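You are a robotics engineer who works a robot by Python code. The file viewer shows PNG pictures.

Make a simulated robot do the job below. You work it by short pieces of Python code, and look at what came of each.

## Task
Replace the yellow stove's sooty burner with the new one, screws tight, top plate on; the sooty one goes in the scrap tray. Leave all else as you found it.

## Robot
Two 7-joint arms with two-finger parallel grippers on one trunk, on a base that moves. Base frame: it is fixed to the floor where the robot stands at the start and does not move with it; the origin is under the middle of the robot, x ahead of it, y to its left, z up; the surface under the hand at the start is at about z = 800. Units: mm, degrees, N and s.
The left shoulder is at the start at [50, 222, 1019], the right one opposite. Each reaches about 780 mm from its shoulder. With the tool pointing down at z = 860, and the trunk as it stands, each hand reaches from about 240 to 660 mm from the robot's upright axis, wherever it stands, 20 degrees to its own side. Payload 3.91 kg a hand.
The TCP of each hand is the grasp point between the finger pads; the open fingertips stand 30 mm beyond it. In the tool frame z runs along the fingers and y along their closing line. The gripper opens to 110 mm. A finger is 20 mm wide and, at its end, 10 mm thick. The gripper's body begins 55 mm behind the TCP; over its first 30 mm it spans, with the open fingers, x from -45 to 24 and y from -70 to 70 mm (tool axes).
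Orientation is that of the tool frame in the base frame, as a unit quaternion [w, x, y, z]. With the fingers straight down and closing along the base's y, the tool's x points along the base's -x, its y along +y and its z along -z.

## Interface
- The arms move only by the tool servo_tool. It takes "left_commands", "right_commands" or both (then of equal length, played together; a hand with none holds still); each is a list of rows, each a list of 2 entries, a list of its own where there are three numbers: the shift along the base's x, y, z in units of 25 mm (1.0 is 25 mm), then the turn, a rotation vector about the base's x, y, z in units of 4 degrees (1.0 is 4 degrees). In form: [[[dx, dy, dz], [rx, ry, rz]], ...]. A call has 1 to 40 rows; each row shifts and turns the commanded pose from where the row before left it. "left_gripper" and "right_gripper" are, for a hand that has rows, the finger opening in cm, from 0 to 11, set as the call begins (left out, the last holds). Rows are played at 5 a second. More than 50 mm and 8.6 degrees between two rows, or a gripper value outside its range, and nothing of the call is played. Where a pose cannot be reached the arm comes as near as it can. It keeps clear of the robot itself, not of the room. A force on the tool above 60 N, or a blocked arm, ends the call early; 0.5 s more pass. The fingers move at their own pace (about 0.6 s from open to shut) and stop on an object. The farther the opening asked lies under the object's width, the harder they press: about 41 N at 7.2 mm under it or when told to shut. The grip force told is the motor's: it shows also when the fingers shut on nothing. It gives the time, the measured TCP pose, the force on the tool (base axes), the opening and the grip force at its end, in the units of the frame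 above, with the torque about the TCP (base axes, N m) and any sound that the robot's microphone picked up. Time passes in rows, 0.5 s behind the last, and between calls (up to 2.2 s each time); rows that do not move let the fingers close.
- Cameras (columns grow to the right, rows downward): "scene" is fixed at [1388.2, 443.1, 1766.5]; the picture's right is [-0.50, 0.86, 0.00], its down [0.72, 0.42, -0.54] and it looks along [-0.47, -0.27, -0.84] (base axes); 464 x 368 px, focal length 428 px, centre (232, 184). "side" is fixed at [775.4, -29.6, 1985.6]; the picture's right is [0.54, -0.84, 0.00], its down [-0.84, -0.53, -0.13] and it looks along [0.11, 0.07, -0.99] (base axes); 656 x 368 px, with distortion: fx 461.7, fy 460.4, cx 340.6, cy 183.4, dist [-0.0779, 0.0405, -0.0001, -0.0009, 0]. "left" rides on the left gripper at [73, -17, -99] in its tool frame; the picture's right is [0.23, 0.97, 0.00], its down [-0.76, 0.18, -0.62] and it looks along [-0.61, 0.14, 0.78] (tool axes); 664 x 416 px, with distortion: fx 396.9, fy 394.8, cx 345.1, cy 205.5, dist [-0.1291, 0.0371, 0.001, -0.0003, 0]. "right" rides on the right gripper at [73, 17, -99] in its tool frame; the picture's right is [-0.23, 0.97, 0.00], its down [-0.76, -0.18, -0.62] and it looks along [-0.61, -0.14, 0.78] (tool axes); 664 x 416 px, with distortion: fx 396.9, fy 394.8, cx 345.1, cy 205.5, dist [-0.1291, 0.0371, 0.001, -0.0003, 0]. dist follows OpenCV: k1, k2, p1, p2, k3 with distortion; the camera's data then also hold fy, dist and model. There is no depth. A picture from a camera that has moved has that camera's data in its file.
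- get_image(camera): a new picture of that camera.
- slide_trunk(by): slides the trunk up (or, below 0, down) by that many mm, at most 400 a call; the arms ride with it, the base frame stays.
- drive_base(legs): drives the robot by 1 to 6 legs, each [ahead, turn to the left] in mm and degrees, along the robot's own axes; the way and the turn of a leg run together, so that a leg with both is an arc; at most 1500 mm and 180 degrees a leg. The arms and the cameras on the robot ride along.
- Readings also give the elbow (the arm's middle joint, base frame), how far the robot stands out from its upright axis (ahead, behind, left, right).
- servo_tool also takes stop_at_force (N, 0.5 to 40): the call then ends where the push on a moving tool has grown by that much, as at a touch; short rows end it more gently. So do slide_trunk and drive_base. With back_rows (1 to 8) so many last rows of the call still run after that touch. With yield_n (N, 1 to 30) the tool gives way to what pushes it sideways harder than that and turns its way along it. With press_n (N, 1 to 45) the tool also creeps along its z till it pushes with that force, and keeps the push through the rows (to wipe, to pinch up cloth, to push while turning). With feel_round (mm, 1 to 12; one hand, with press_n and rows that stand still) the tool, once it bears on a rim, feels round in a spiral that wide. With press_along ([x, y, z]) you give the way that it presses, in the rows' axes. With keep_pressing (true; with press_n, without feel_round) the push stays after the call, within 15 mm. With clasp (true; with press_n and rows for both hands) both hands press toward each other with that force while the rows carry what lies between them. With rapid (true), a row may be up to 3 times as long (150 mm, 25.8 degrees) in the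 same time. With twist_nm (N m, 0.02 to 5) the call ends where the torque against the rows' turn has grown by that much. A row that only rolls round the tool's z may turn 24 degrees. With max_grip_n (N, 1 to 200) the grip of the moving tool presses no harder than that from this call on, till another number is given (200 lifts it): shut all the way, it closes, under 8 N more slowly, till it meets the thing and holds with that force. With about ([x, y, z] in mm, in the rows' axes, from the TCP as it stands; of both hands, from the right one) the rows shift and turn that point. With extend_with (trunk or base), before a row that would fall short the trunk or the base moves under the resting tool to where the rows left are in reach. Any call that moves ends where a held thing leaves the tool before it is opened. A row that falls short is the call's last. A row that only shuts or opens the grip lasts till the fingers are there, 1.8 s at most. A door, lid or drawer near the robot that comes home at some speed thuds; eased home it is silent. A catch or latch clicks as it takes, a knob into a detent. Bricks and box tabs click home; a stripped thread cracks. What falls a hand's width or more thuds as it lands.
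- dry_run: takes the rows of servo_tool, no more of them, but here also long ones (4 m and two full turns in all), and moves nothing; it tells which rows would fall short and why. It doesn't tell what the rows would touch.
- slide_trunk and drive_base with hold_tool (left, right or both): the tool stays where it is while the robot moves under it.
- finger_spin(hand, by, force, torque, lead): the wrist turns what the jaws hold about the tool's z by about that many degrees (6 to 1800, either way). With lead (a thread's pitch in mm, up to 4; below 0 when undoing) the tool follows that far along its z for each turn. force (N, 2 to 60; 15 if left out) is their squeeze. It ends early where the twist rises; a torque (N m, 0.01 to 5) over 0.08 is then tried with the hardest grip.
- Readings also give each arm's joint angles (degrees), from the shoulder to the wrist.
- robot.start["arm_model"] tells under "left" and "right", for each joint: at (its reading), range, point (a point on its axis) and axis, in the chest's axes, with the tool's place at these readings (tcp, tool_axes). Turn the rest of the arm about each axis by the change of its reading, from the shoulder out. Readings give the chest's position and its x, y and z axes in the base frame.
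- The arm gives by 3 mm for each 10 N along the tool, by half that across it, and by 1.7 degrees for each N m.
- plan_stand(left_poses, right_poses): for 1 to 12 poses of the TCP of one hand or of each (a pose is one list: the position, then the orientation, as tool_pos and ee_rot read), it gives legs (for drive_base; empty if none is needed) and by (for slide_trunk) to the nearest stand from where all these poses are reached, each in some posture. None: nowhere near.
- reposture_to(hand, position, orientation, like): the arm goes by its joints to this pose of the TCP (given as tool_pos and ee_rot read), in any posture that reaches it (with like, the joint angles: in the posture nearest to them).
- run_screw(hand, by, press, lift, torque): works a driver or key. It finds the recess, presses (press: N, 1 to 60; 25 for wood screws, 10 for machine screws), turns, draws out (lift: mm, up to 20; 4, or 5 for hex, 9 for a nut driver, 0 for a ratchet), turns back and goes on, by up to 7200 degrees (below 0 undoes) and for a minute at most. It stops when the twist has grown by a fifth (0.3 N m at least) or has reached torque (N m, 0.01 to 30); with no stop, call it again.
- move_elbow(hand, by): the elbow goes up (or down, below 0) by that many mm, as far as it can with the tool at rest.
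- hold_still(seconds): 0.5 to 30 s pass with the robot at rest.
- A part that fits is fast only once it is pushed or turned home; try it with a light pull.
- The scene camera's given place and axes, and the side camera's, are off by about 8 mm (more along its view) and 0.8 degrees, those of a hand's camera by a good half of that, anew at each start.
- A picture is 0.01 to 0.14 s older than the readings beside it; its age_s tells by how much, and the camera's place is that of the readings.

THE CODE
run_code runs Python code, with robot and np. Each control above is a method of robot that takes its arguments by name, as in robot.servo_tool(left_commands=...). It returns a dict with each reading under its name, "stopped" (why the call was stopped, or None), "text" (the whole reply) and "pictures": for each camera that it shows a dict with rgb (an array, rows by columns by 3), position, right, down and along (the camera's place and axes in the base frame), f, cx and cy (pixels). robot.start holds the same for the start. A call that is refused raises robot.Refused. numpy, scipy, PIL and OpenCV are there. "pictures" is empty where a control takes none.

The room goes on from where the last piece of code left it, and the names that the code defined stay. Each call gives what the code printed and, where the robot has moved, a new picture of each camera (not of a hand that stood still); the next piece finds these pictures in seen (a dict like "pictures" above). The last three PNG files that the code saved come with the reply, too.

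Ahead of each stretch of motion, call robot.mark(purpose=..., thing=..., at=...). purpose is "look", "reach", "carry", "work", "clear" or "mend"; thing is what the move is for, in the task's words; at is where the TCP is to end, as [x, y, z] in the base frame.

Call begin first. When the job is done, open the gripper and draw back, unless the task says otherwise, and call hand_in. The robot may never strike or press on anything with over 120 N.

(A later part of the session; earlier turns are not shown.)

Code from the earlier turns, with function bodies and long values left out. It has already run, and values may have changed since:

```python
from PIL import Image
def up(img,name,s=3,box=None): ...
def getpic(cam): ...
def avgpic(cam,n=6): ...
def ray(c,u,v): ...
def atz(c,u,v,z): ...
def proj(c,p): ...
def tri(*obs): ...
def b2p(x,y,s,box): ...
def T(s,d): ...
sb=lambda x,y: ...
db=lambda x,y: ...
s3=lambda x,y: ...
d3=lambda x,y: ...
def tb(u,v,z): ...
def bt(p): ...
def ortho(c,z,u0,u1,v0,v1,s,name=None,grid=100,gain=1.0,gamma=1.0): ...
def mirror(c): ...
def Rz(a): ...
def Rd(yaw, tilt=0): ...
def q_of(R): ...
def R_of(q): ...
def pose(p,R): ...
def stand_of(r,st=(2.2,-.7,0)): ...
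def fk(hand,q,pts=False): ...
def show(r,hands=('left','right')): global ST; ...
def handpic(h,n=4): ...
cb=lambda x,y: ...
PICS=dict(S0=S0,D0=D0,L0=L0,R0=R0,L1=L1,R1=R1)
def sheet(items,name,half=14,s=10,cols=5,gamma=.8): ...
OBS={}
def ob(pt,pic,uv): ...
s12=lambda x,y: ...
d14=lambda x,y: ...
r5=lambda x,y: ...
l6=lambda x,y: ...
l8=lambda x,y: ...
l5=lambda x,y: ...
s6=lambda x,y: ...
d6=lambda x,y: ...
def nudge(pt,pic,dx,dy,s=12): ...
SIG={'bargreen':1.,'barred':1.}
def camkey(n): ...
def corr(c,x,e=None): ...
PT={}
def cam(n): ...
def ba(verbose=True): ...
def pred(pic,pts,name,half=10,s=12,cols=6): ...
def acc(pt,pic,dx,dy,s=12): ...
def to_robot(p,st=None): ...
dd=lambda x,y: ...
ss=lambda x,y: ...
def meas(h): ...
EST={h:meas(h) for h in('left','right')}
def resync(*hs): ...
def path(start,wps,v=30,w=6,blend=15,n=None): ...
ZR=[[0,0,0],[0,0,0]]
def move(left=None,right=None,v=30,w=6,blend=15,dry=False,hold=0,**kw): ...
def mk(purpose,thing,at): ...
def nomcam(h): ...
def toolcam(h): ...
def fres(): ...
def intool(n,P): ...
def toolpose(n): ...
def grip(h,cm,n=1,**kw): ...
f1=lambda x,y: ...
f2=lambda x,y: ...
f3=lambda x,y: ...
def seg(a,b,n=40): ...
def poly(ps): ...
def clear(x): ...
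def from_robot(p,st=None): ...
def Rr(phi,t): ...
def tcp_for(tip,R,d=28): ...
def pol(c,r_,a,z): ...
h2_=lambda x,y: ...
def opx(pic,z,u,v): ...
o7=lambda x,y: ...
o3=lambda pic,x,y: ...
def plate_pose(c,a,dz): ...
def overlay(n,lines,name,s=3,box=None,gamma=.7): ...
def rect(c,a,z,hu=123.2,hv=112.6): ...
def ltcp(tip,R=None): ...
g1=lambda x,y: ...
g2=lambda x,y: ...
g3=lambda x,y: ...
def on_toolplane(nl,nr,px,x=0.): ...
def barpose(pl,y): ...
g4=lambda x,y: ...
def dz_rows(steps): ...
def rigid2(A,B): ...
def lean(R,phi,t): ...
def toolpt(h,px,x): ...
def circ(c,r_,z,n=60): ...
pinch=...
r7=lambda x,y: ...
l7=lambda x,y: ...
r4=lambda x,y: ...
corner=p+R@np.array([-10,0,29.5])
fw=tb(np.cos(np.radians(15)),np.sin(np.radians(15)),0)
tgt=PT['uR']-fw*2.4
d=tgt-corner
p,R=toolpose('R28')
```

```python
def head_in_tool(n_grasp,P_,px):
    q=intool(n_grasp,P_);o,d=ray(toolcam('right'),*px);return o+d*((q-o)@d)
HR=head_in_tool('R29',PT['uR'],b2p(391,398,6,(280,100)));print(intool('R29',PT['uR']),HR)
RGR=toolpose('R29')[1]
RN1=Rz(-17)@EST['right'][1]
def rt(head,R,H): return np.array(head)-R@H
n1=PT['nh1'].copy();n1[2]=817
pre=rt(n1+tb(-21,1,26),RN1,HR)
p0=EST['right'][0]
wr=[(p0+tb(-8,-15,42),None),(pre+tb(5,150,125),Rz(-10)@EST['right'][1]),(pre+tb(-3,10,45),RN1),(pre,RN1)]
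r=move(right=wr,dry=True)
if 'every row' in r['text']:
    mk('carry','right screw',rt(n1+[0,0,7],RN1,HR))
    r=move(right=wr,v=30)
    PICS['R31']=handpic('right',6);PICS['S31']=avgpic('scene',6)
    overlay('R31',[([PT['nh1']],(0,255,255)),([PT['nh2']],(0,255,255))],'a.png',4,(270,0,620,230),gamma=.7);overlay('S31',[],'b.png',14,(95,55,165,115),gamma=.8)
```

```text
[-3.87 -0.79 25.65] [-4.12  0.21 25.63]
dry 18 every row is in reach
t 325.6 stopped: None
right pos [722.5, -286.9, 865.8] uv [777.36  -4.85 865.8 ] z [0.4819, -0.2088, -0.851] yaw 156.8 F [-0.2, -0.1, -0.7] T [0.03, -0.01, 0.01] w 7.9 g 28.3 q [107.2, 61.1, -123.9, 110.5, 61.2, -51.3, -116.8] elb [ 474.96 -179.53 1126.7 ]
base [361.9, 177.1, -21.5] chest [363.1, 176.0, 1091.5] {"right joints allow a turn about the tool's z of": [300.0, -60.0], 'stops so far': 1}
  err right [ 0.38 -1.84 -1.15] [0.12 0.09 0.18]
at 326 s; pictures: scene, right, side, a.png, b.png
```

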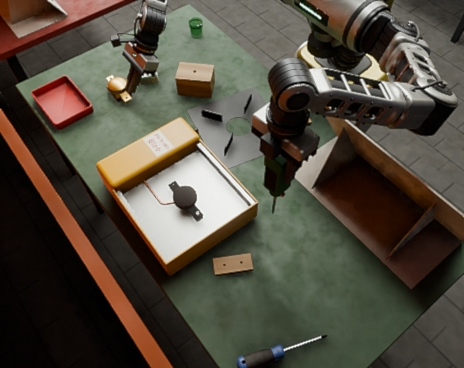

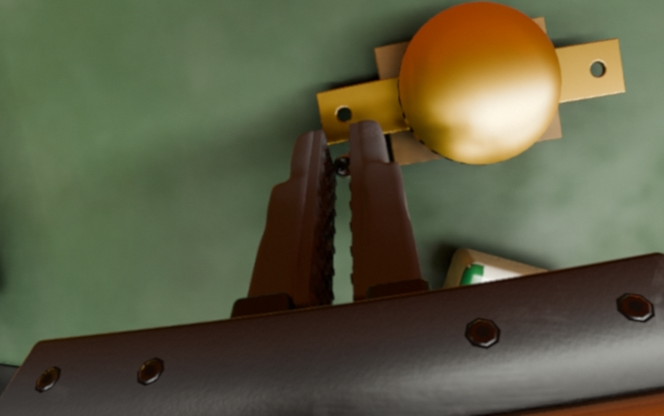

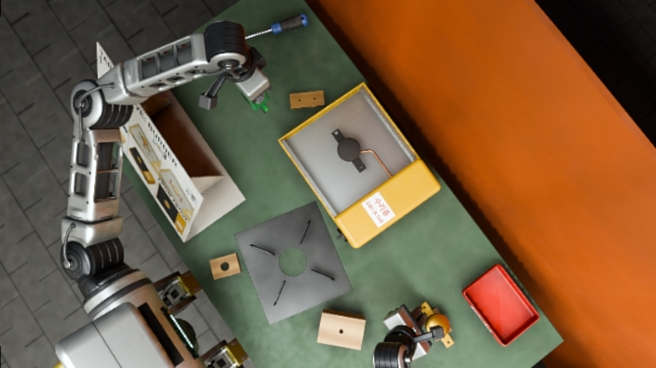

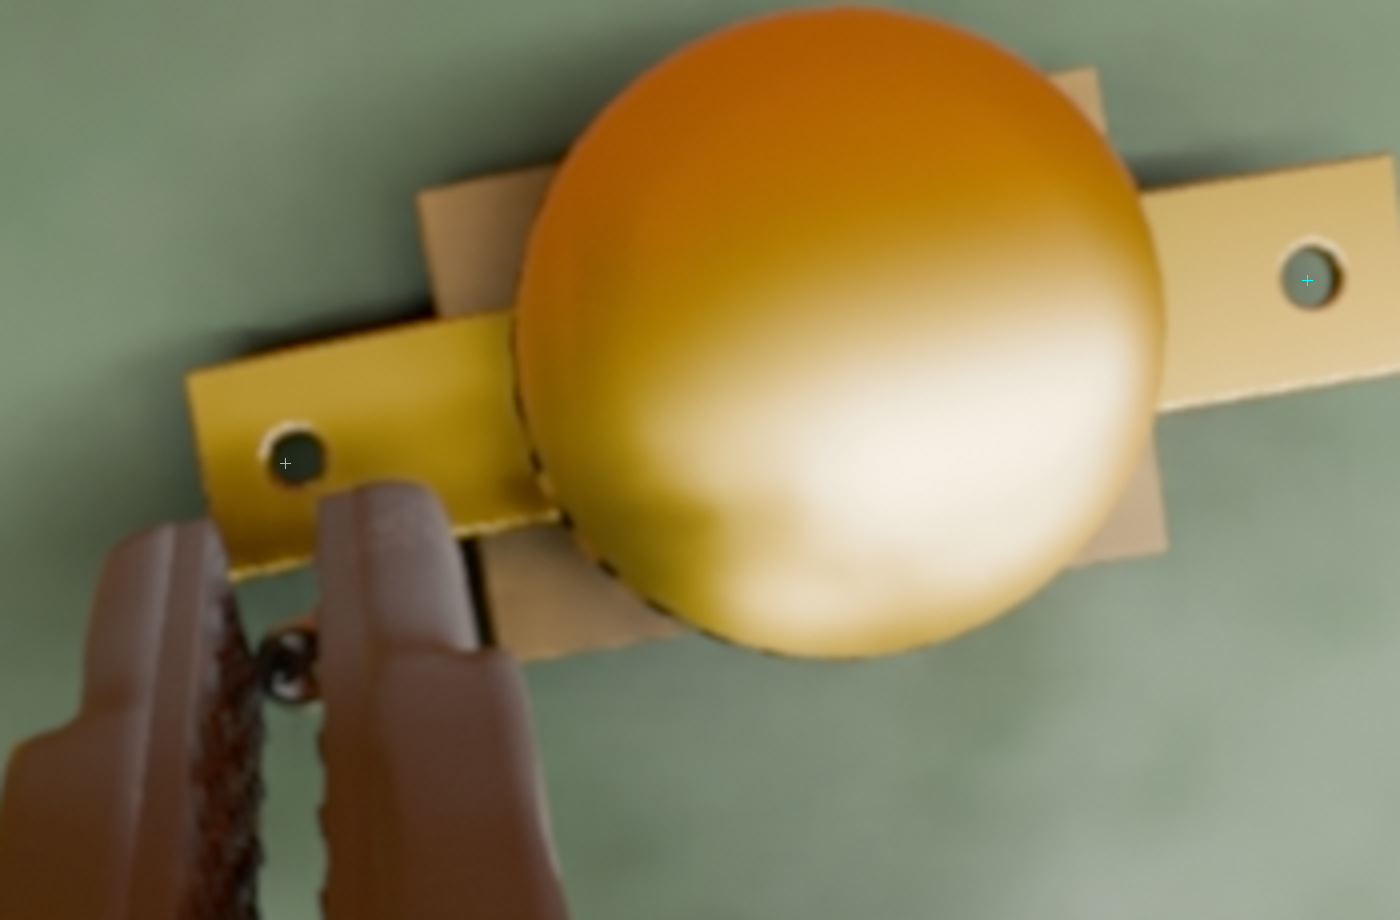

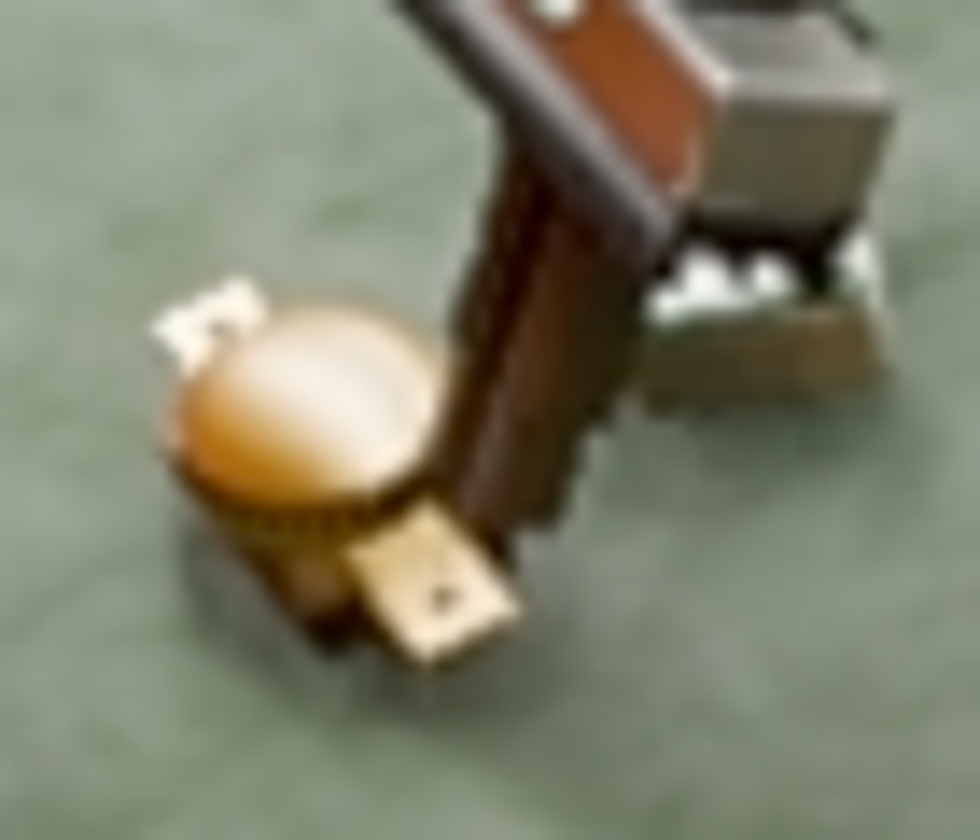

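```python
k4=lambda x,y:b2p(x,y,4,(270,0))
ob('nh1','R31',k4(296,456));ob('nh2','R31',k4(1313,276))
ba(['nh1','nh2'])
def headw(n,H): p,R=toolpose(n);return p+R@H
zN=(PT['nh1'][2]+PT['nh2'][2])/2
N1=atz(cam('R31'),*k4(296,456),zN);N2=atz(cam('R31'),*k4(1313,276),zN);NC=atz(cam('R31'),*k4(186,377),zN);print(bt(N1),bt(N2),np.linalg.norm(N1-N2))
d=N1+[0,0,19]-headw('R31',HR);print(bt(d))
r=move(right=[(EST['right'][0]+d*[1,1,.3],None),(EST['right'][0]+d,None)],v=10,blend=2)
PICS['R32']=handpic('right',6)
sheet([(k,PICS['R32'],*proj(cam('R32'),P_)) for k,P_ in [('N2',N2),('corner',NC),('N1',N1),('head',headw('R32',HR))]],'a.png',18,10,4,gamma=.6)
print(bt(N1-headw('R32',HR)))
```

```text
cost 62.34019088889296 224
scene [ 2.34 -3.7  14.82 -0.41 -0.34  0.57] +- [2.46 3.23 1.99 0.16 0.13 0.1 ]
side [ 2.68  0.57 -2.93 -0.16  0.21  0.39] +- [2.9  3.33 1.26 0.16 0.14 0.07]
left [-3.46  2.56 -2.4  -0.12  0.14  0.47] +- [0.36 0.37 0.57 0.08 0.07 0.07]
right [ 0.75 -3.58  5.74 -0.74  0.21 -0.13] +- [0.37 0.36 0.56 0.08 0.07 0.09]
nh1 [ 750.61 -298.5   816.54] uv [807.77  -5.45 816.54] +- [0.6 0.5 1. ]
nh2 [ 708.56 -393.44  817.67] uv [ 803.08 -109.17  817.67] +- [0.6 0.7 1. ]
  res phole L6 [-0.16 -1.24]
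[807.7   -5.53 817.11] [ 803.12 -109.47  817.11] 104.03691781045731
[20.84 -1.37 -5.58]
t 326.8 stopped: None
right pos [741.1, -295.1, 860.8] uv [797.67  -5.74 860.8 ] z [0.4819, -0.2088, -0.851] yaw 156.8 F [0.9, 0.2, -0.1] T [-0.01, -0.02, -0.02] w 7.9 g 28.9 q [105.4, 57.9, -123.1, 104.9, 63.3, -49.2, -119.0] elb [ 487.85 -172.68 1125.4 ]
base [361.9, 177.1, -21.5] chest [363.1, 176.1, 1091.5] {"right joints allow a turn about the tool's z of": [300.0, -60.0], 'stops so far': 1}
  err right [-0.05 -0.63 -0.23] [0.08 0.06 0.12]
[  0.39  -0.49 -19.86]
at 327 s; pictures: scene, right, side, a.png
```

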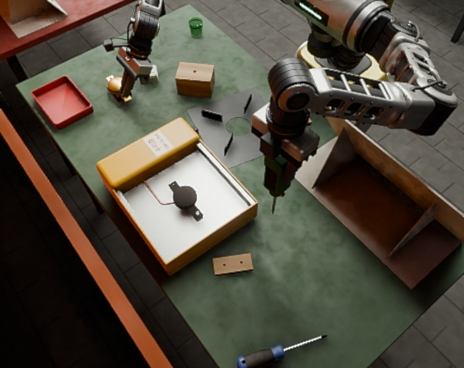

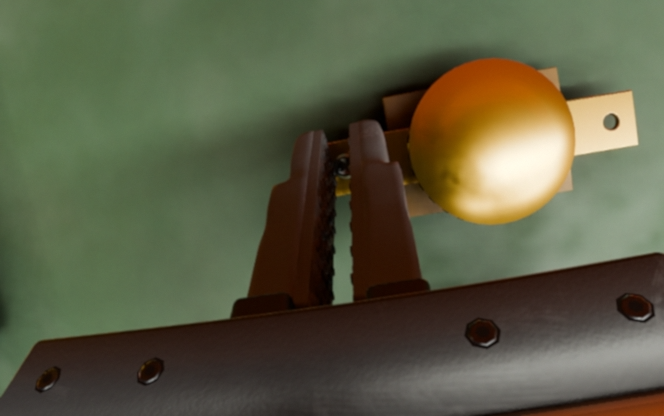

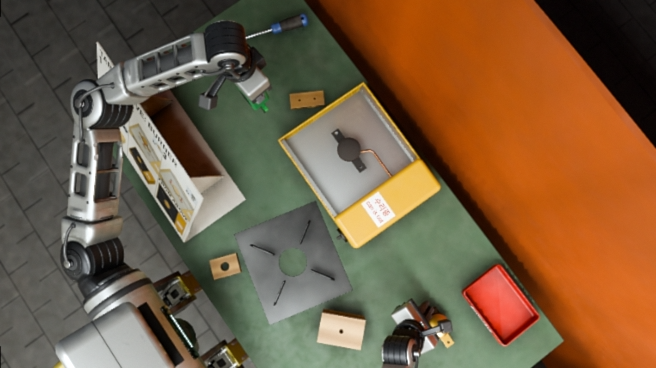

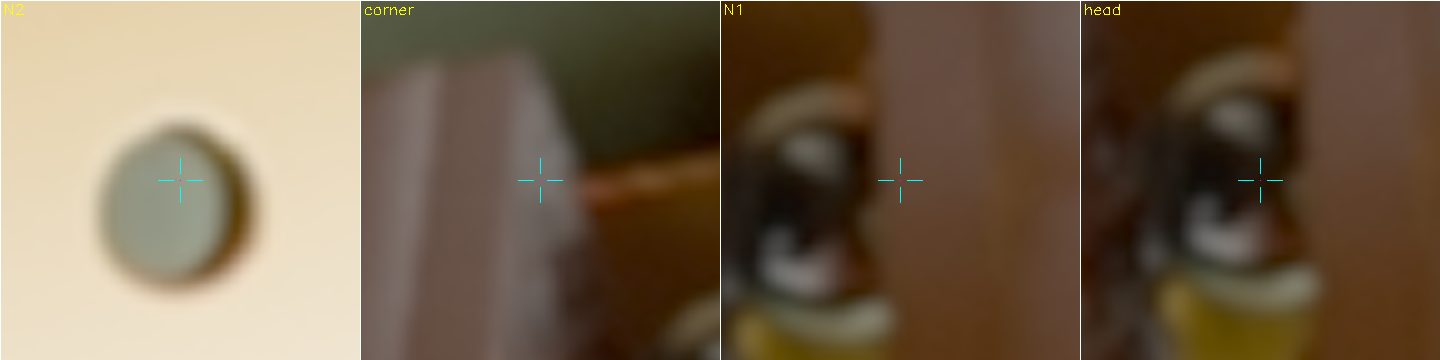

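```python
p0=EST['right'][0]
r=move(right=[(p0+tb(-.4,-.3,-2),None),(p0+tb(-.4,-.3,-12),None)],v=1.5,blend=0,stop_at_force=1.5,hold=2)
PICS['R33']=handpic('right',6);PICS['S33']=avgpic('scene',6)
sheet([(k,PICS['R33'],*proj(cam('R33'),P_)) for k,P_ in [('N2',N2),('corner',NC),('N1',N1),('head',headw('R33',HR))]],'a.png',18,10,4,gamma=.6)
print(bt(N1-headw('R33',HR)));overlay('S33',[],'b.png',14,(95,55,165,115),gamma=.8)
```

```text
t 329.6 stopped: None
right pos [740.4, -294.7, 849.7] uv [796.87  -5.62 849.7 ] z [0.4819, -0.2088, -0.851] yaw 156.8 F [-0.8, -0.5, 0.5] T [0.0, 0.03, 0.0] w 7.9 g 28.5 q [103.9, 57.8, -123.4, 104.7, 61.5, -48.2, -117.7] elb [ 487.74 -170.47 1122.8 ]
base [361.9, 177.1, -21.5] chest [363.1, 176.1, 1091.5] {'left_mean force': [-0.31, -0.31, -2.8], 'right_mean force': [0.01, -0.1, 0.86], "right joints allow a turn about the tool's z of": [300.0, -60.0], 'stops so far': 1}
  err right [-0.25  0.09  0.74] [0.06 0.04 0.09]
[ 0.25  0.41 -8.09]
at 330 s; pictures: scene, right, side, a.png, b.png
```

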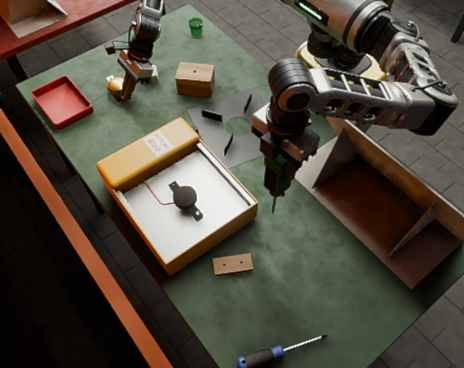

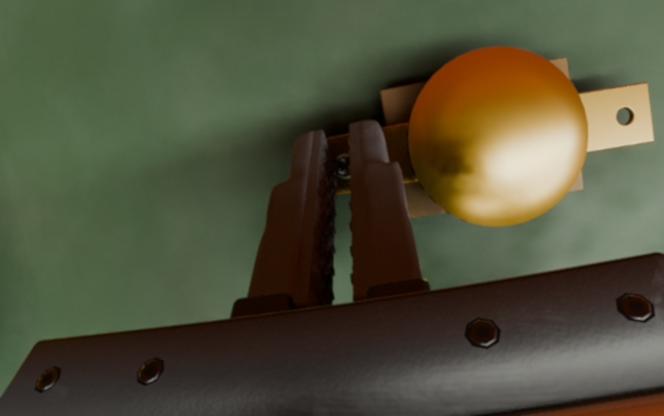

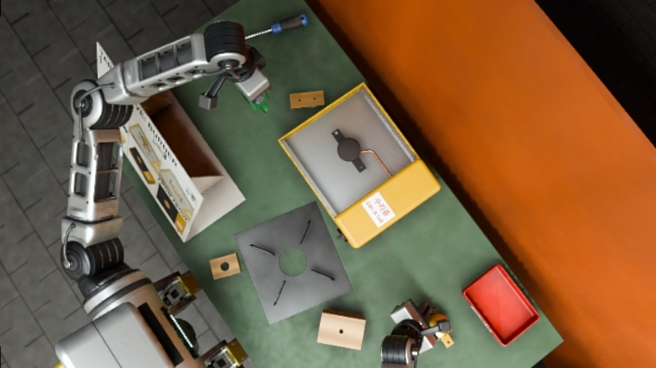

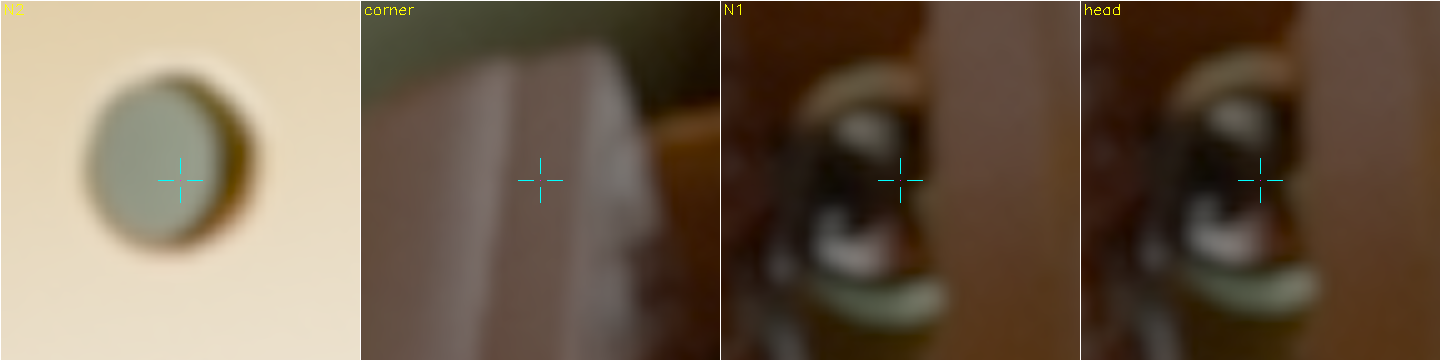

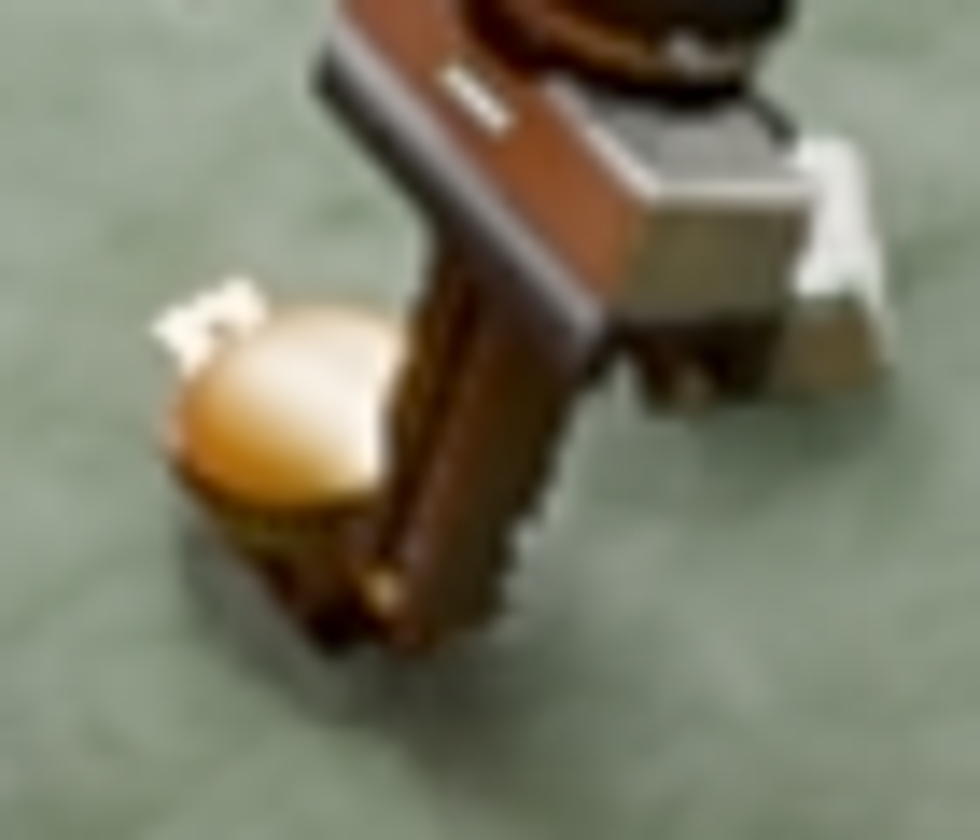

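```python
mk('clear','right screw',EST['right'][0]+[0,0,60])
r=grip('right',1.5,2)
PICS['R34']=handpic('right',6)
overlay('R34',[([N1],(0,255,255))],'a.png',6,(280,100,410,220),gamma=.55)
RS_L=Rr(15,41)
PB=1.3
preL=pinch(PT['uL'],RS_L,864+22)
p0=EST['right'][0]
wr=[(p0+[0,0,55],None),(p0+tb(0,100,135),Rr(4,34)),(preL+tb(-25,-110,60),Rr(12,39)),(preL+tb(0,-5,22),RS_L),(preL,RS_L)]
r=move(right=wr+[(preL-[0,0,23],RS_L)],dry=True)
```

```text
t 330.4 stopped: None
right pos [740.4, -294.7, 849.7] uv [796.87  -5.62 849.7 ] z [0.4819, -0.2088, -0.851] yaw 156.8 F [0.1, 0.0, 0.3] T [-0.04, 0.02, 0.03] w 14.7 g 0.0 q [103.9, 57.8, -123.4, 104.7, 61.5, -48.2, -117.8] elb [ 487.74 -170.47 1122.8 ]
base [361.9, 177.1, -21.5] chest [363.1, 176.1, 1091.5] {'left_mean force': [-0.16, -0.17, -3.3], 'right_mean force': [-0.33, -0.22, 0.52], "right joints allow a turn about the tool's z of": [300.0, -60.0], 'stops so far': 1}
dry 23 every row is in reach
at 330 s; pictures: scene, right, side, a.png
```

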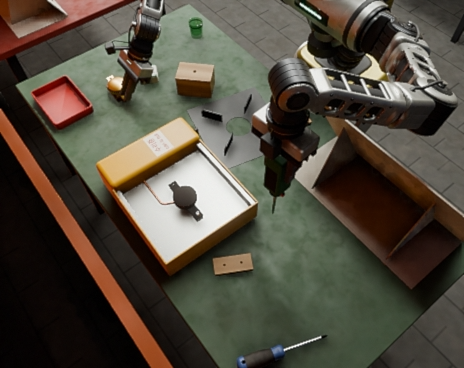

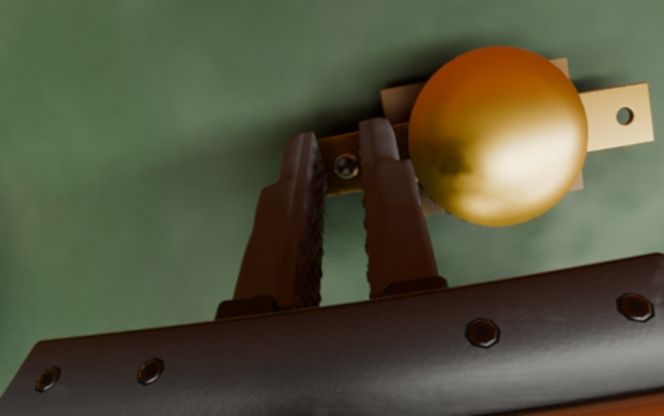

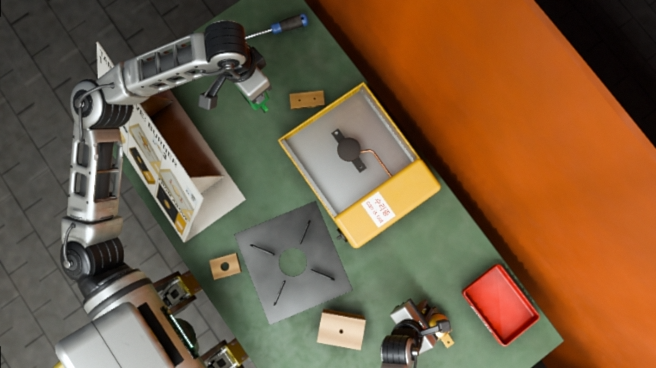

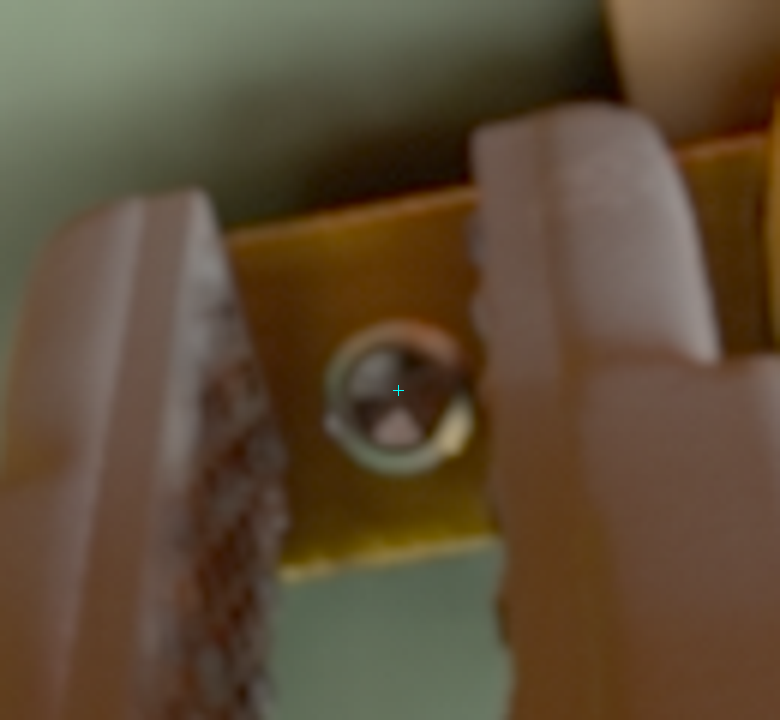

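```python
mk('reach','left screw',preL-[0,0,22])
r=move(right=wr,v=32)
PICS['R35']=handpic('right',6);PICS['L35']=handpic('left',4);PICS['S35']=avgpic('scene',8)
overlay('R35',[([PT[k]],(0,255,255)) for k in('uL','eLn','eLf','eRn','eRf')],'a.png',4,(280,60,640,260),gamma=.55);overlay('S35',[],'b.png',14,(95,55,165,115),gamma=.8)
p,R=toolpose('R35');corner=p+R@np.array([-10,0,29.5]);print('corner',bt(corner),bt(PT['uL']-corner))
```

```text
t 335.1 stopped: None
right pos [987.1, 118.1, 918.8] uv [876.77 468.6  918.8 ] z [0.6528, -0.0713, -0.7542] yaw 173.8 F [-0.5, -0.2, 0.1] T [0.02, -0.02, 0.0] w 14.7 g 0.0 q [93.6, -22.9, -107.4, 38.2, 73.1, -54.1, -122.8] elb [ 592.31  204.96 1101.8 ]
base [361.9, 177.1, -21.5] chest [363.1, 176.1, 1090.8] {"right joints allow a turn about the tool's z of": [300.0, -50.0], 'stops so far': 1}
  err right [-0.04 -0.2   3.6 ] [ 0.   -0.05  0.06]
corner [887.18 472.82 889.66] [  2.53  -0.54 -20.82]
at 335 s; pictures: scene, right, side, a.png, b.png
```

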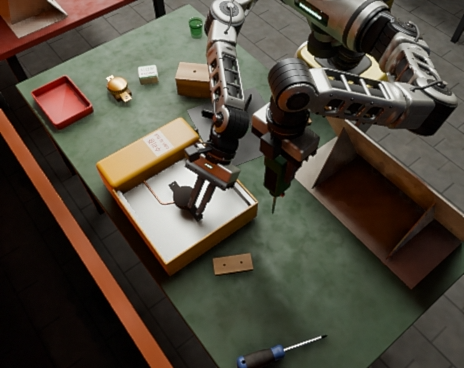

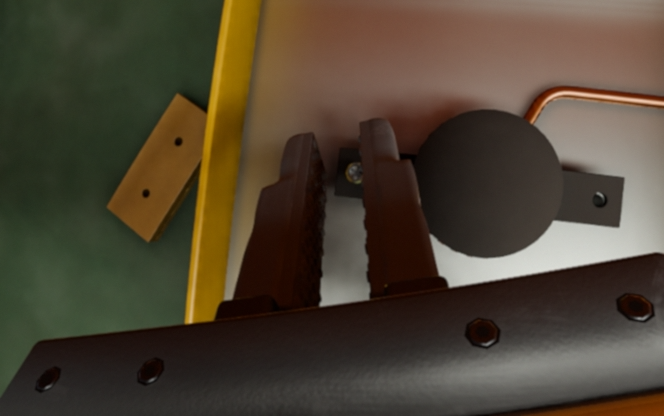

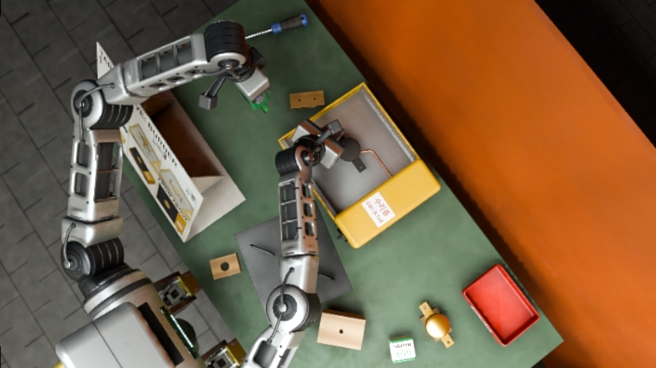

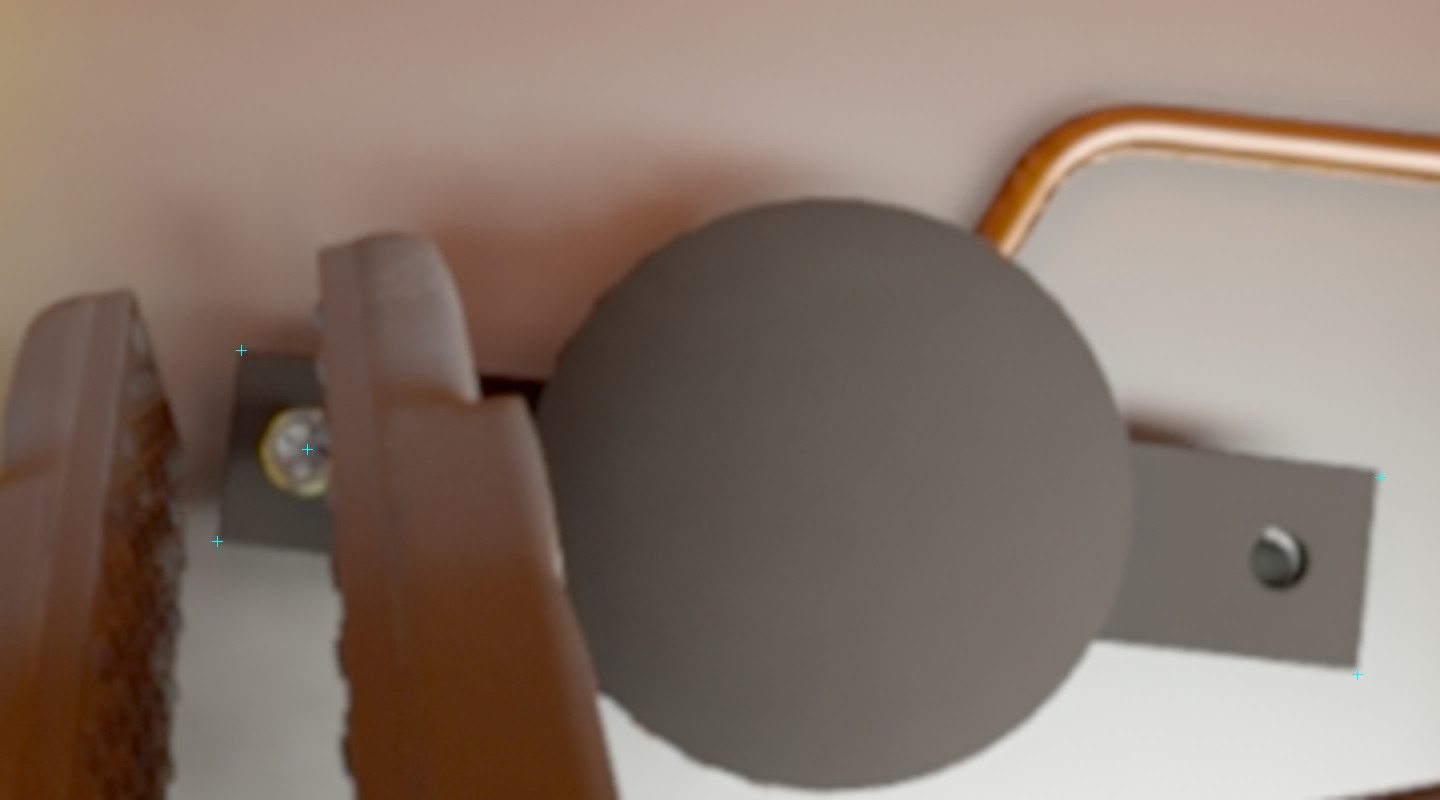

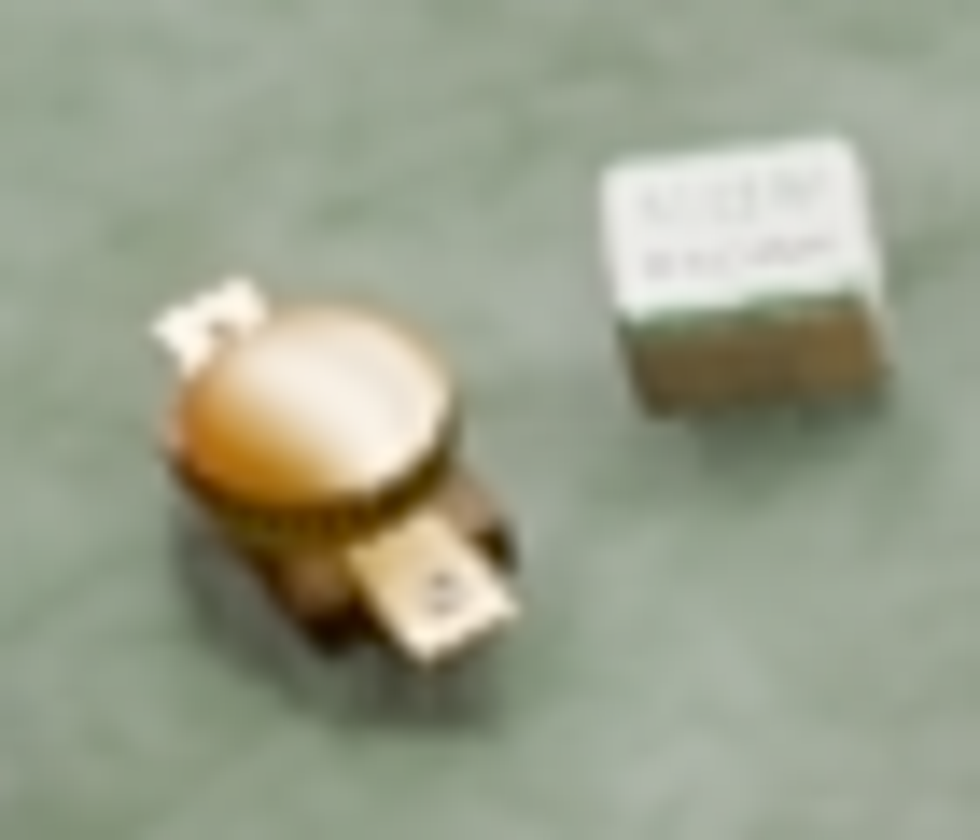

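```python
m4=lambda x,y:b2p(x,y,4,(280,60))
ob('uL','R35',m4(306,451));ob('eLf','R35',m4(239,350));ob('eLn','R35',m4(218,541));ob('eRf','R35',m4(1380,471));ob('eRn','R35',m4(1357,668));ob('h1','R35',(178.3,141.5));ob('h2','R35',(145.5,193));OBS.pop(('h1','R35'));OBS.pop(('h2','R35'))
ba(['uL','eLn'])
p,R=toolpose('R35');corner=p+R@np.array([-10,0,29.5])
tgt=PT['uL']-fw*1.0;tgt[2]=863.9
d=tgt-corner;print(d)
r=move(right=[(EST['right'][0]+d*[1,1,.4],None),(EST['right'][0]+d,None)],v=7,blend=2,stop_at_force=4)
PICS['R36']=handpic('right',4)
p,R=toolpose('R36');e=PT['uL']-(p+R@np.array([-10,0,29.5]));print(bt(e))
overlay('R36',[([PT['uL']],(0,255,255)),([p+R@np.array([-10,0,29.5])+fw+[0,0,5]],(255,0,0))],'a.png',6,(280,100,410,220),gamma=.55)
```

```text
cost 63.568414207901476 234
scene [ 2.34 -3.6  14.76 -0.41 -0.34  0.57] +- [2.46 3.22 1.99 0.16 0.13 0.1 ]
side [ 2.68  0.53 -2.96 -0.16  0.21  0.39] +- [2.9  3.33 1.26 0.16 0.14 0.07]
left [-3.47  2.55 -2.37 -0.12  0.14  0.46] +- [0.36 0.37 0.57 0.08 0.07 0.07]
right [ 0.74 -3.58  5.68 -0.74  0.21 -0.11] +- [0.37 0.36 0.55 0.08 0.07 0.09]
uL [1000.48  116.96  868.86] uv [889.65 472.4  868.86] +- [0.6 0.5 0.9]
eLn [994.45 129.84 862.4 ] uv [879.36 482.21 862.4 ] +- [0.6 0.5 0.9]
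  res phole L6 [-0.17 -1.29]
[  1.09  -1.21 -25.68]
t 336.7 stopped: None
right pos [989.0, 117.2, 892.3] uv [878.87 468.45 892.3 ] z [0.6542, -0.0713, -0.753] yaw 173.8 F [-0.7, -0.4, 4.9] T [0.01, -0.04, 0.03] w 14.7 g 0.2 q [90.0, -23.8, -108.6, 35.6, 71.1, -51.8, -122.7] elb [ 589.33  208.73 1085.5 ]
base [361.9, 177.1, -21.5] chest [362.7, 176.1, 1090.9] {"right joints allow a turn about the tool's z of": [300.0, -50.0], 'stops so far': 1}
  err right [0.79 0.17 1.7 ] [-0.   -0.14  0.04]
[-0.46  0.1   5.29]
at 337 s; pictures: scene, right, side, a.png
```

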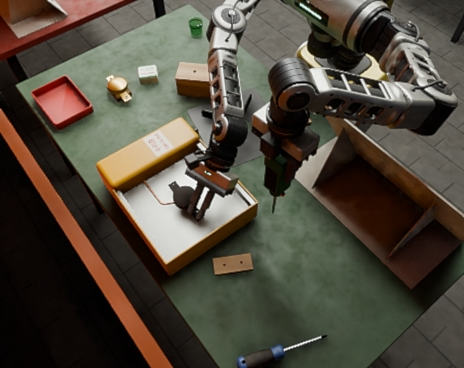

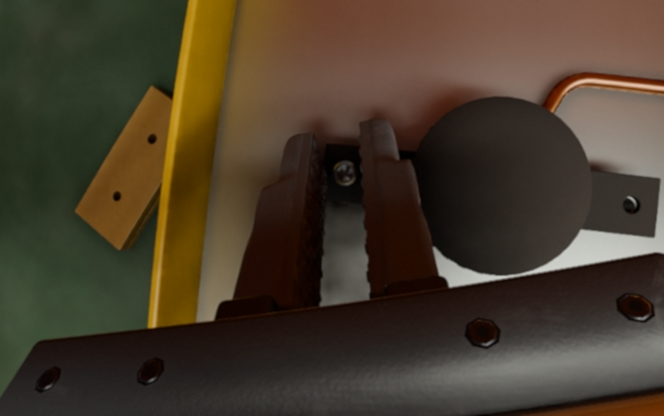

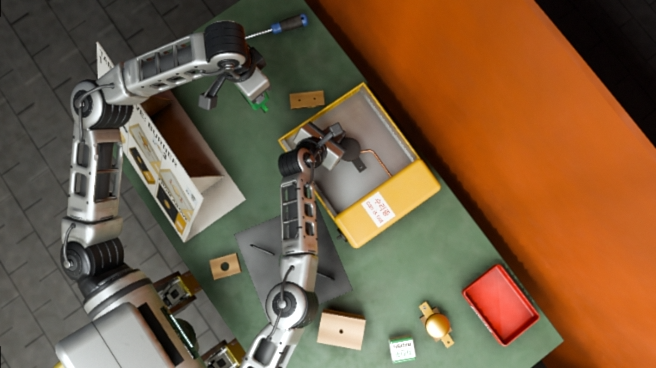

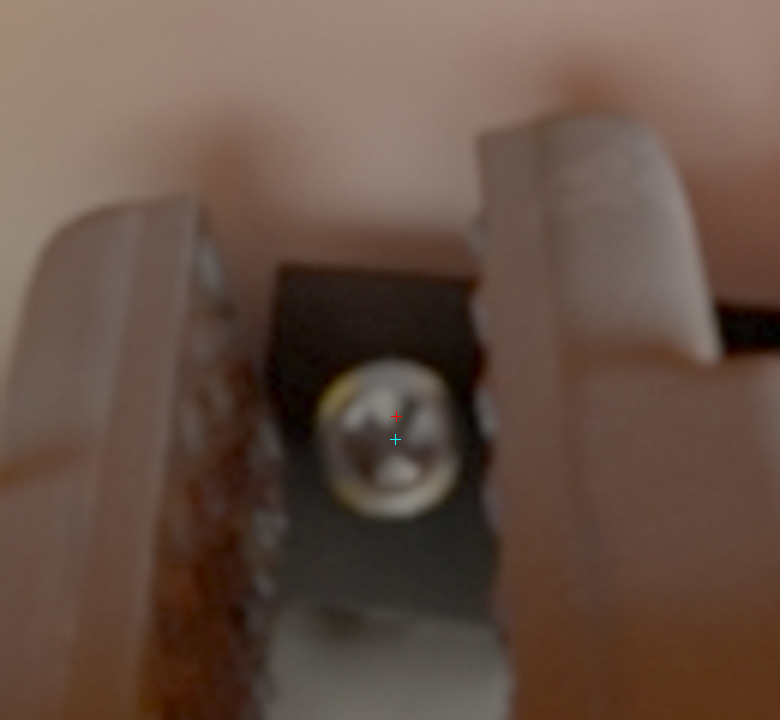

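```python
d=-fw*1.0+[0,0,1.8]
r=robot.servo_tool(right_commands=[[(d/25).tolist(),[0,0,0]]]+[ZR]*4,right_gripper=0);show(r,('right',));EST['right']=(EST['right'][0]+d,EST['right'][1])
PICS['R37']=handpic('right',4)
if 7<r['right_gripper_width']<9:
    mk('carry','left screw',EST['right'][0]+[0,0,30])
    r=move(right=[(EST['right'][0]+[0,0,30],None)],v=3,stop_at_force=5)
PICS['R38']=handpic('right',6);PICS['L38']=handpic('left',8);PICS['S38']=avgpic('scene',6)
Image.fromarray(np.hstack([overlay(n,[],None,6,(280,100,410,220),gamma=.55) for n in('R37','R38')])).save('a.png');overlay('L38',[],'b.png',10,(110,50,230,140),gamma=.6)
```

```text
t 337.7 stopped: None
right pos [987.2, 118.0, 892.0] uv [876.9  468.54 892.  ] z [0.6561, -0.0715, -0.7513] yaw 173.8 F [0.3, 2.1, 1.2] T [0.07, -0.03, 0.02] w 8.0 g 18.8 q [90.4, -22.9, -108.9, 37.6, 70.5, -51.7, -121.3] elb [ 592.15  203.71 1084.2 ]
base [361.9, 177.2, -21.5] chest [363.1, 176.2, 1090.8] {'left_mean force': [0.33, -0.01, -3.26], 'right_mean force': [0.23, 1.67, 0.95], "right joints allow a turn about the tool's z of": [300.0, -50.0], 'stops so far': 1}
t 340.4 stopped: None
right pos [986.3, 118.3, 923.0] uv [875.95 468.49 923.  ] z [0.656, -0.0733, -0.7512] yaw 173.7 F [0.2, -0.1, -0.1] T [0.02, 0.0, 0.03] w 8.0 g 18.2 q [93.6, -22.2, -106.3, 39.1, 71.7, -54.6, -122.5] elb [ 589.57  197.13 1101.9 ]
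base [361.9, 177.1, -21.5] chest [363.2, 176.1, 1090.8] {"right joints allow a turn about the tool's z of": [300.0, -50.0], 'stops so far': 1}
  err right [-1.16  1.11  0.09] [-0.12 -0.24 -0.01]
at 340 s; pictures: scene, right, side, a.png, b.png
```

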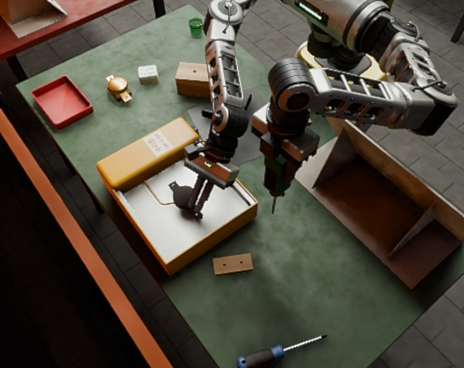

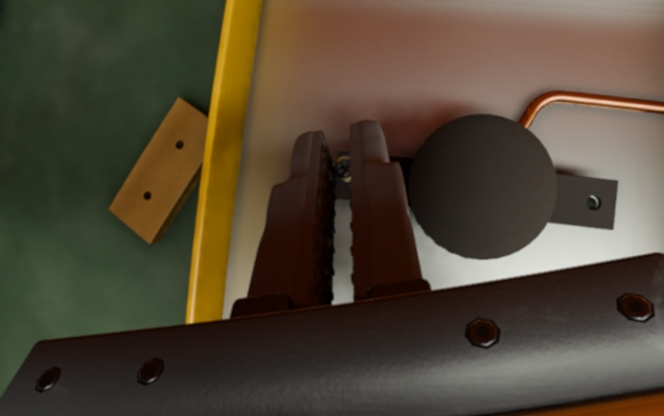

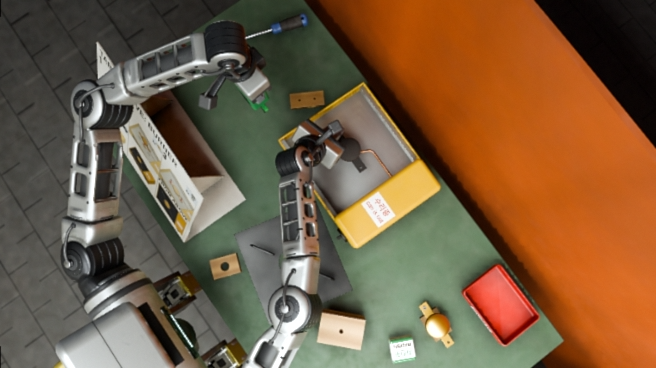

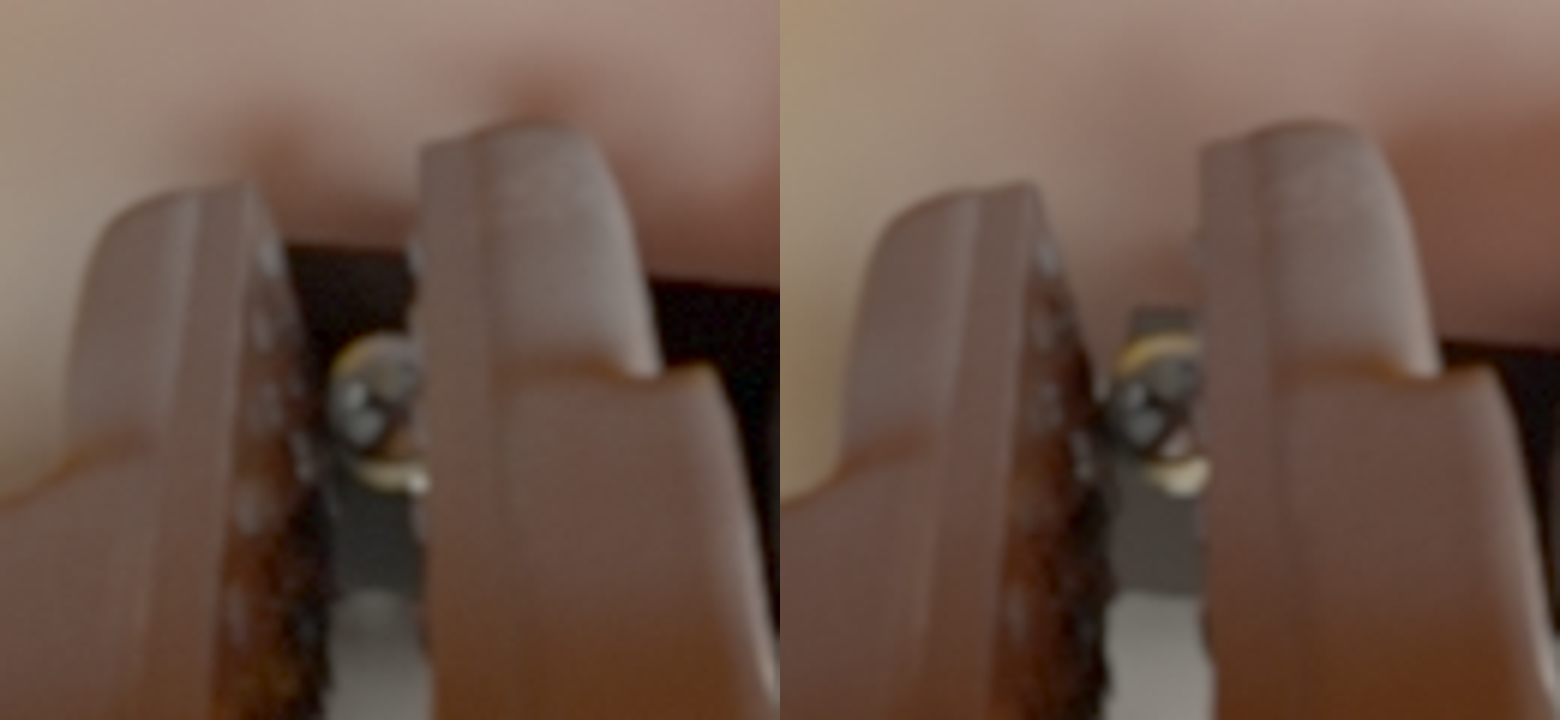

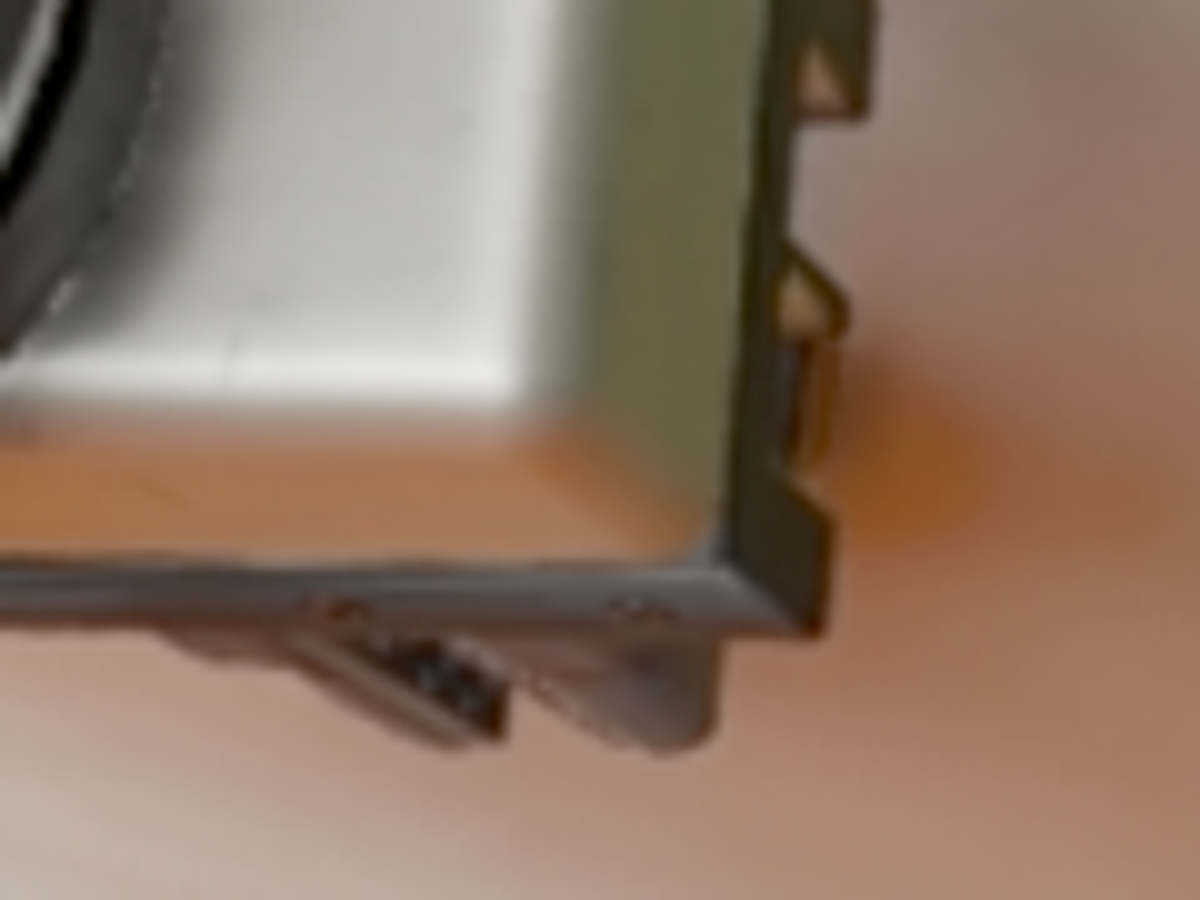

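```python
HL=head_in_tool('R37',PT['uL'],b2p(392,413,6,(280,100)));print(intool('R37',PT['uL']),HL)
RN2=Rz(-17)@EST['right'][1]
pre=rt(N2+tb(-21,1,26),RN2,HL)
p0=EST['right'][0]
wr=[(p0+tb(-10,-25,42),None),(pre+tb(5,240,128),Rz(-8)@EST['right'][1]),(pre+tb(-3,10,50),RN2),(pre,RN2)]
r=move(right=wr,dry=True)
if 'every row' in r['text']:
    mk('carry','left screw',rt(N2+[0,0,7],RN2,HL))
    r=move(right=wr,v=32)
    PICS['R39']=handpic('right',6);PICS['L39']=handpic('left',8)
    overlay('R39',[([N1],(0,255,255)),([N2],(0,255,255))],'a.png',4,(40,40,400,270),gamma=.7);overlay('L39',[],'b.png',7,(35,25,225,120))
```

```text
[-5.17 -0.46 25.73] [-5.26 -0.05 25.74]
dry 25 every row is in reach
t 345.5 stopped: None
right pos [678.0, -378.6, 866.2] uv [ 769.21 -106.45  866.2 ] z [0.6024, -0.2594, -0.7549] yaw 156.5 F [0.2, 0.6, -0.1] T [-0.03, 0.0, 0.0] w 8.0 g 18.1 q [102.3, 78.8, -119.9, 108.1, 55.2, -39.8, -130.6] elb [ 393.32 -215.98 1097.2 ]
base [361.9, 177.1, -21.5] chest [364.6, 175.8, 1091.5] {"right joints allow a turn about the tool's z of": [300.0, -40.0], 'stops so far': 1}
  err right [0.63 1.48 0.25] [ 0.22  0.06 -0.2 ]
at 345 s; pictures: scene, right, side, a.png, b.png
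```

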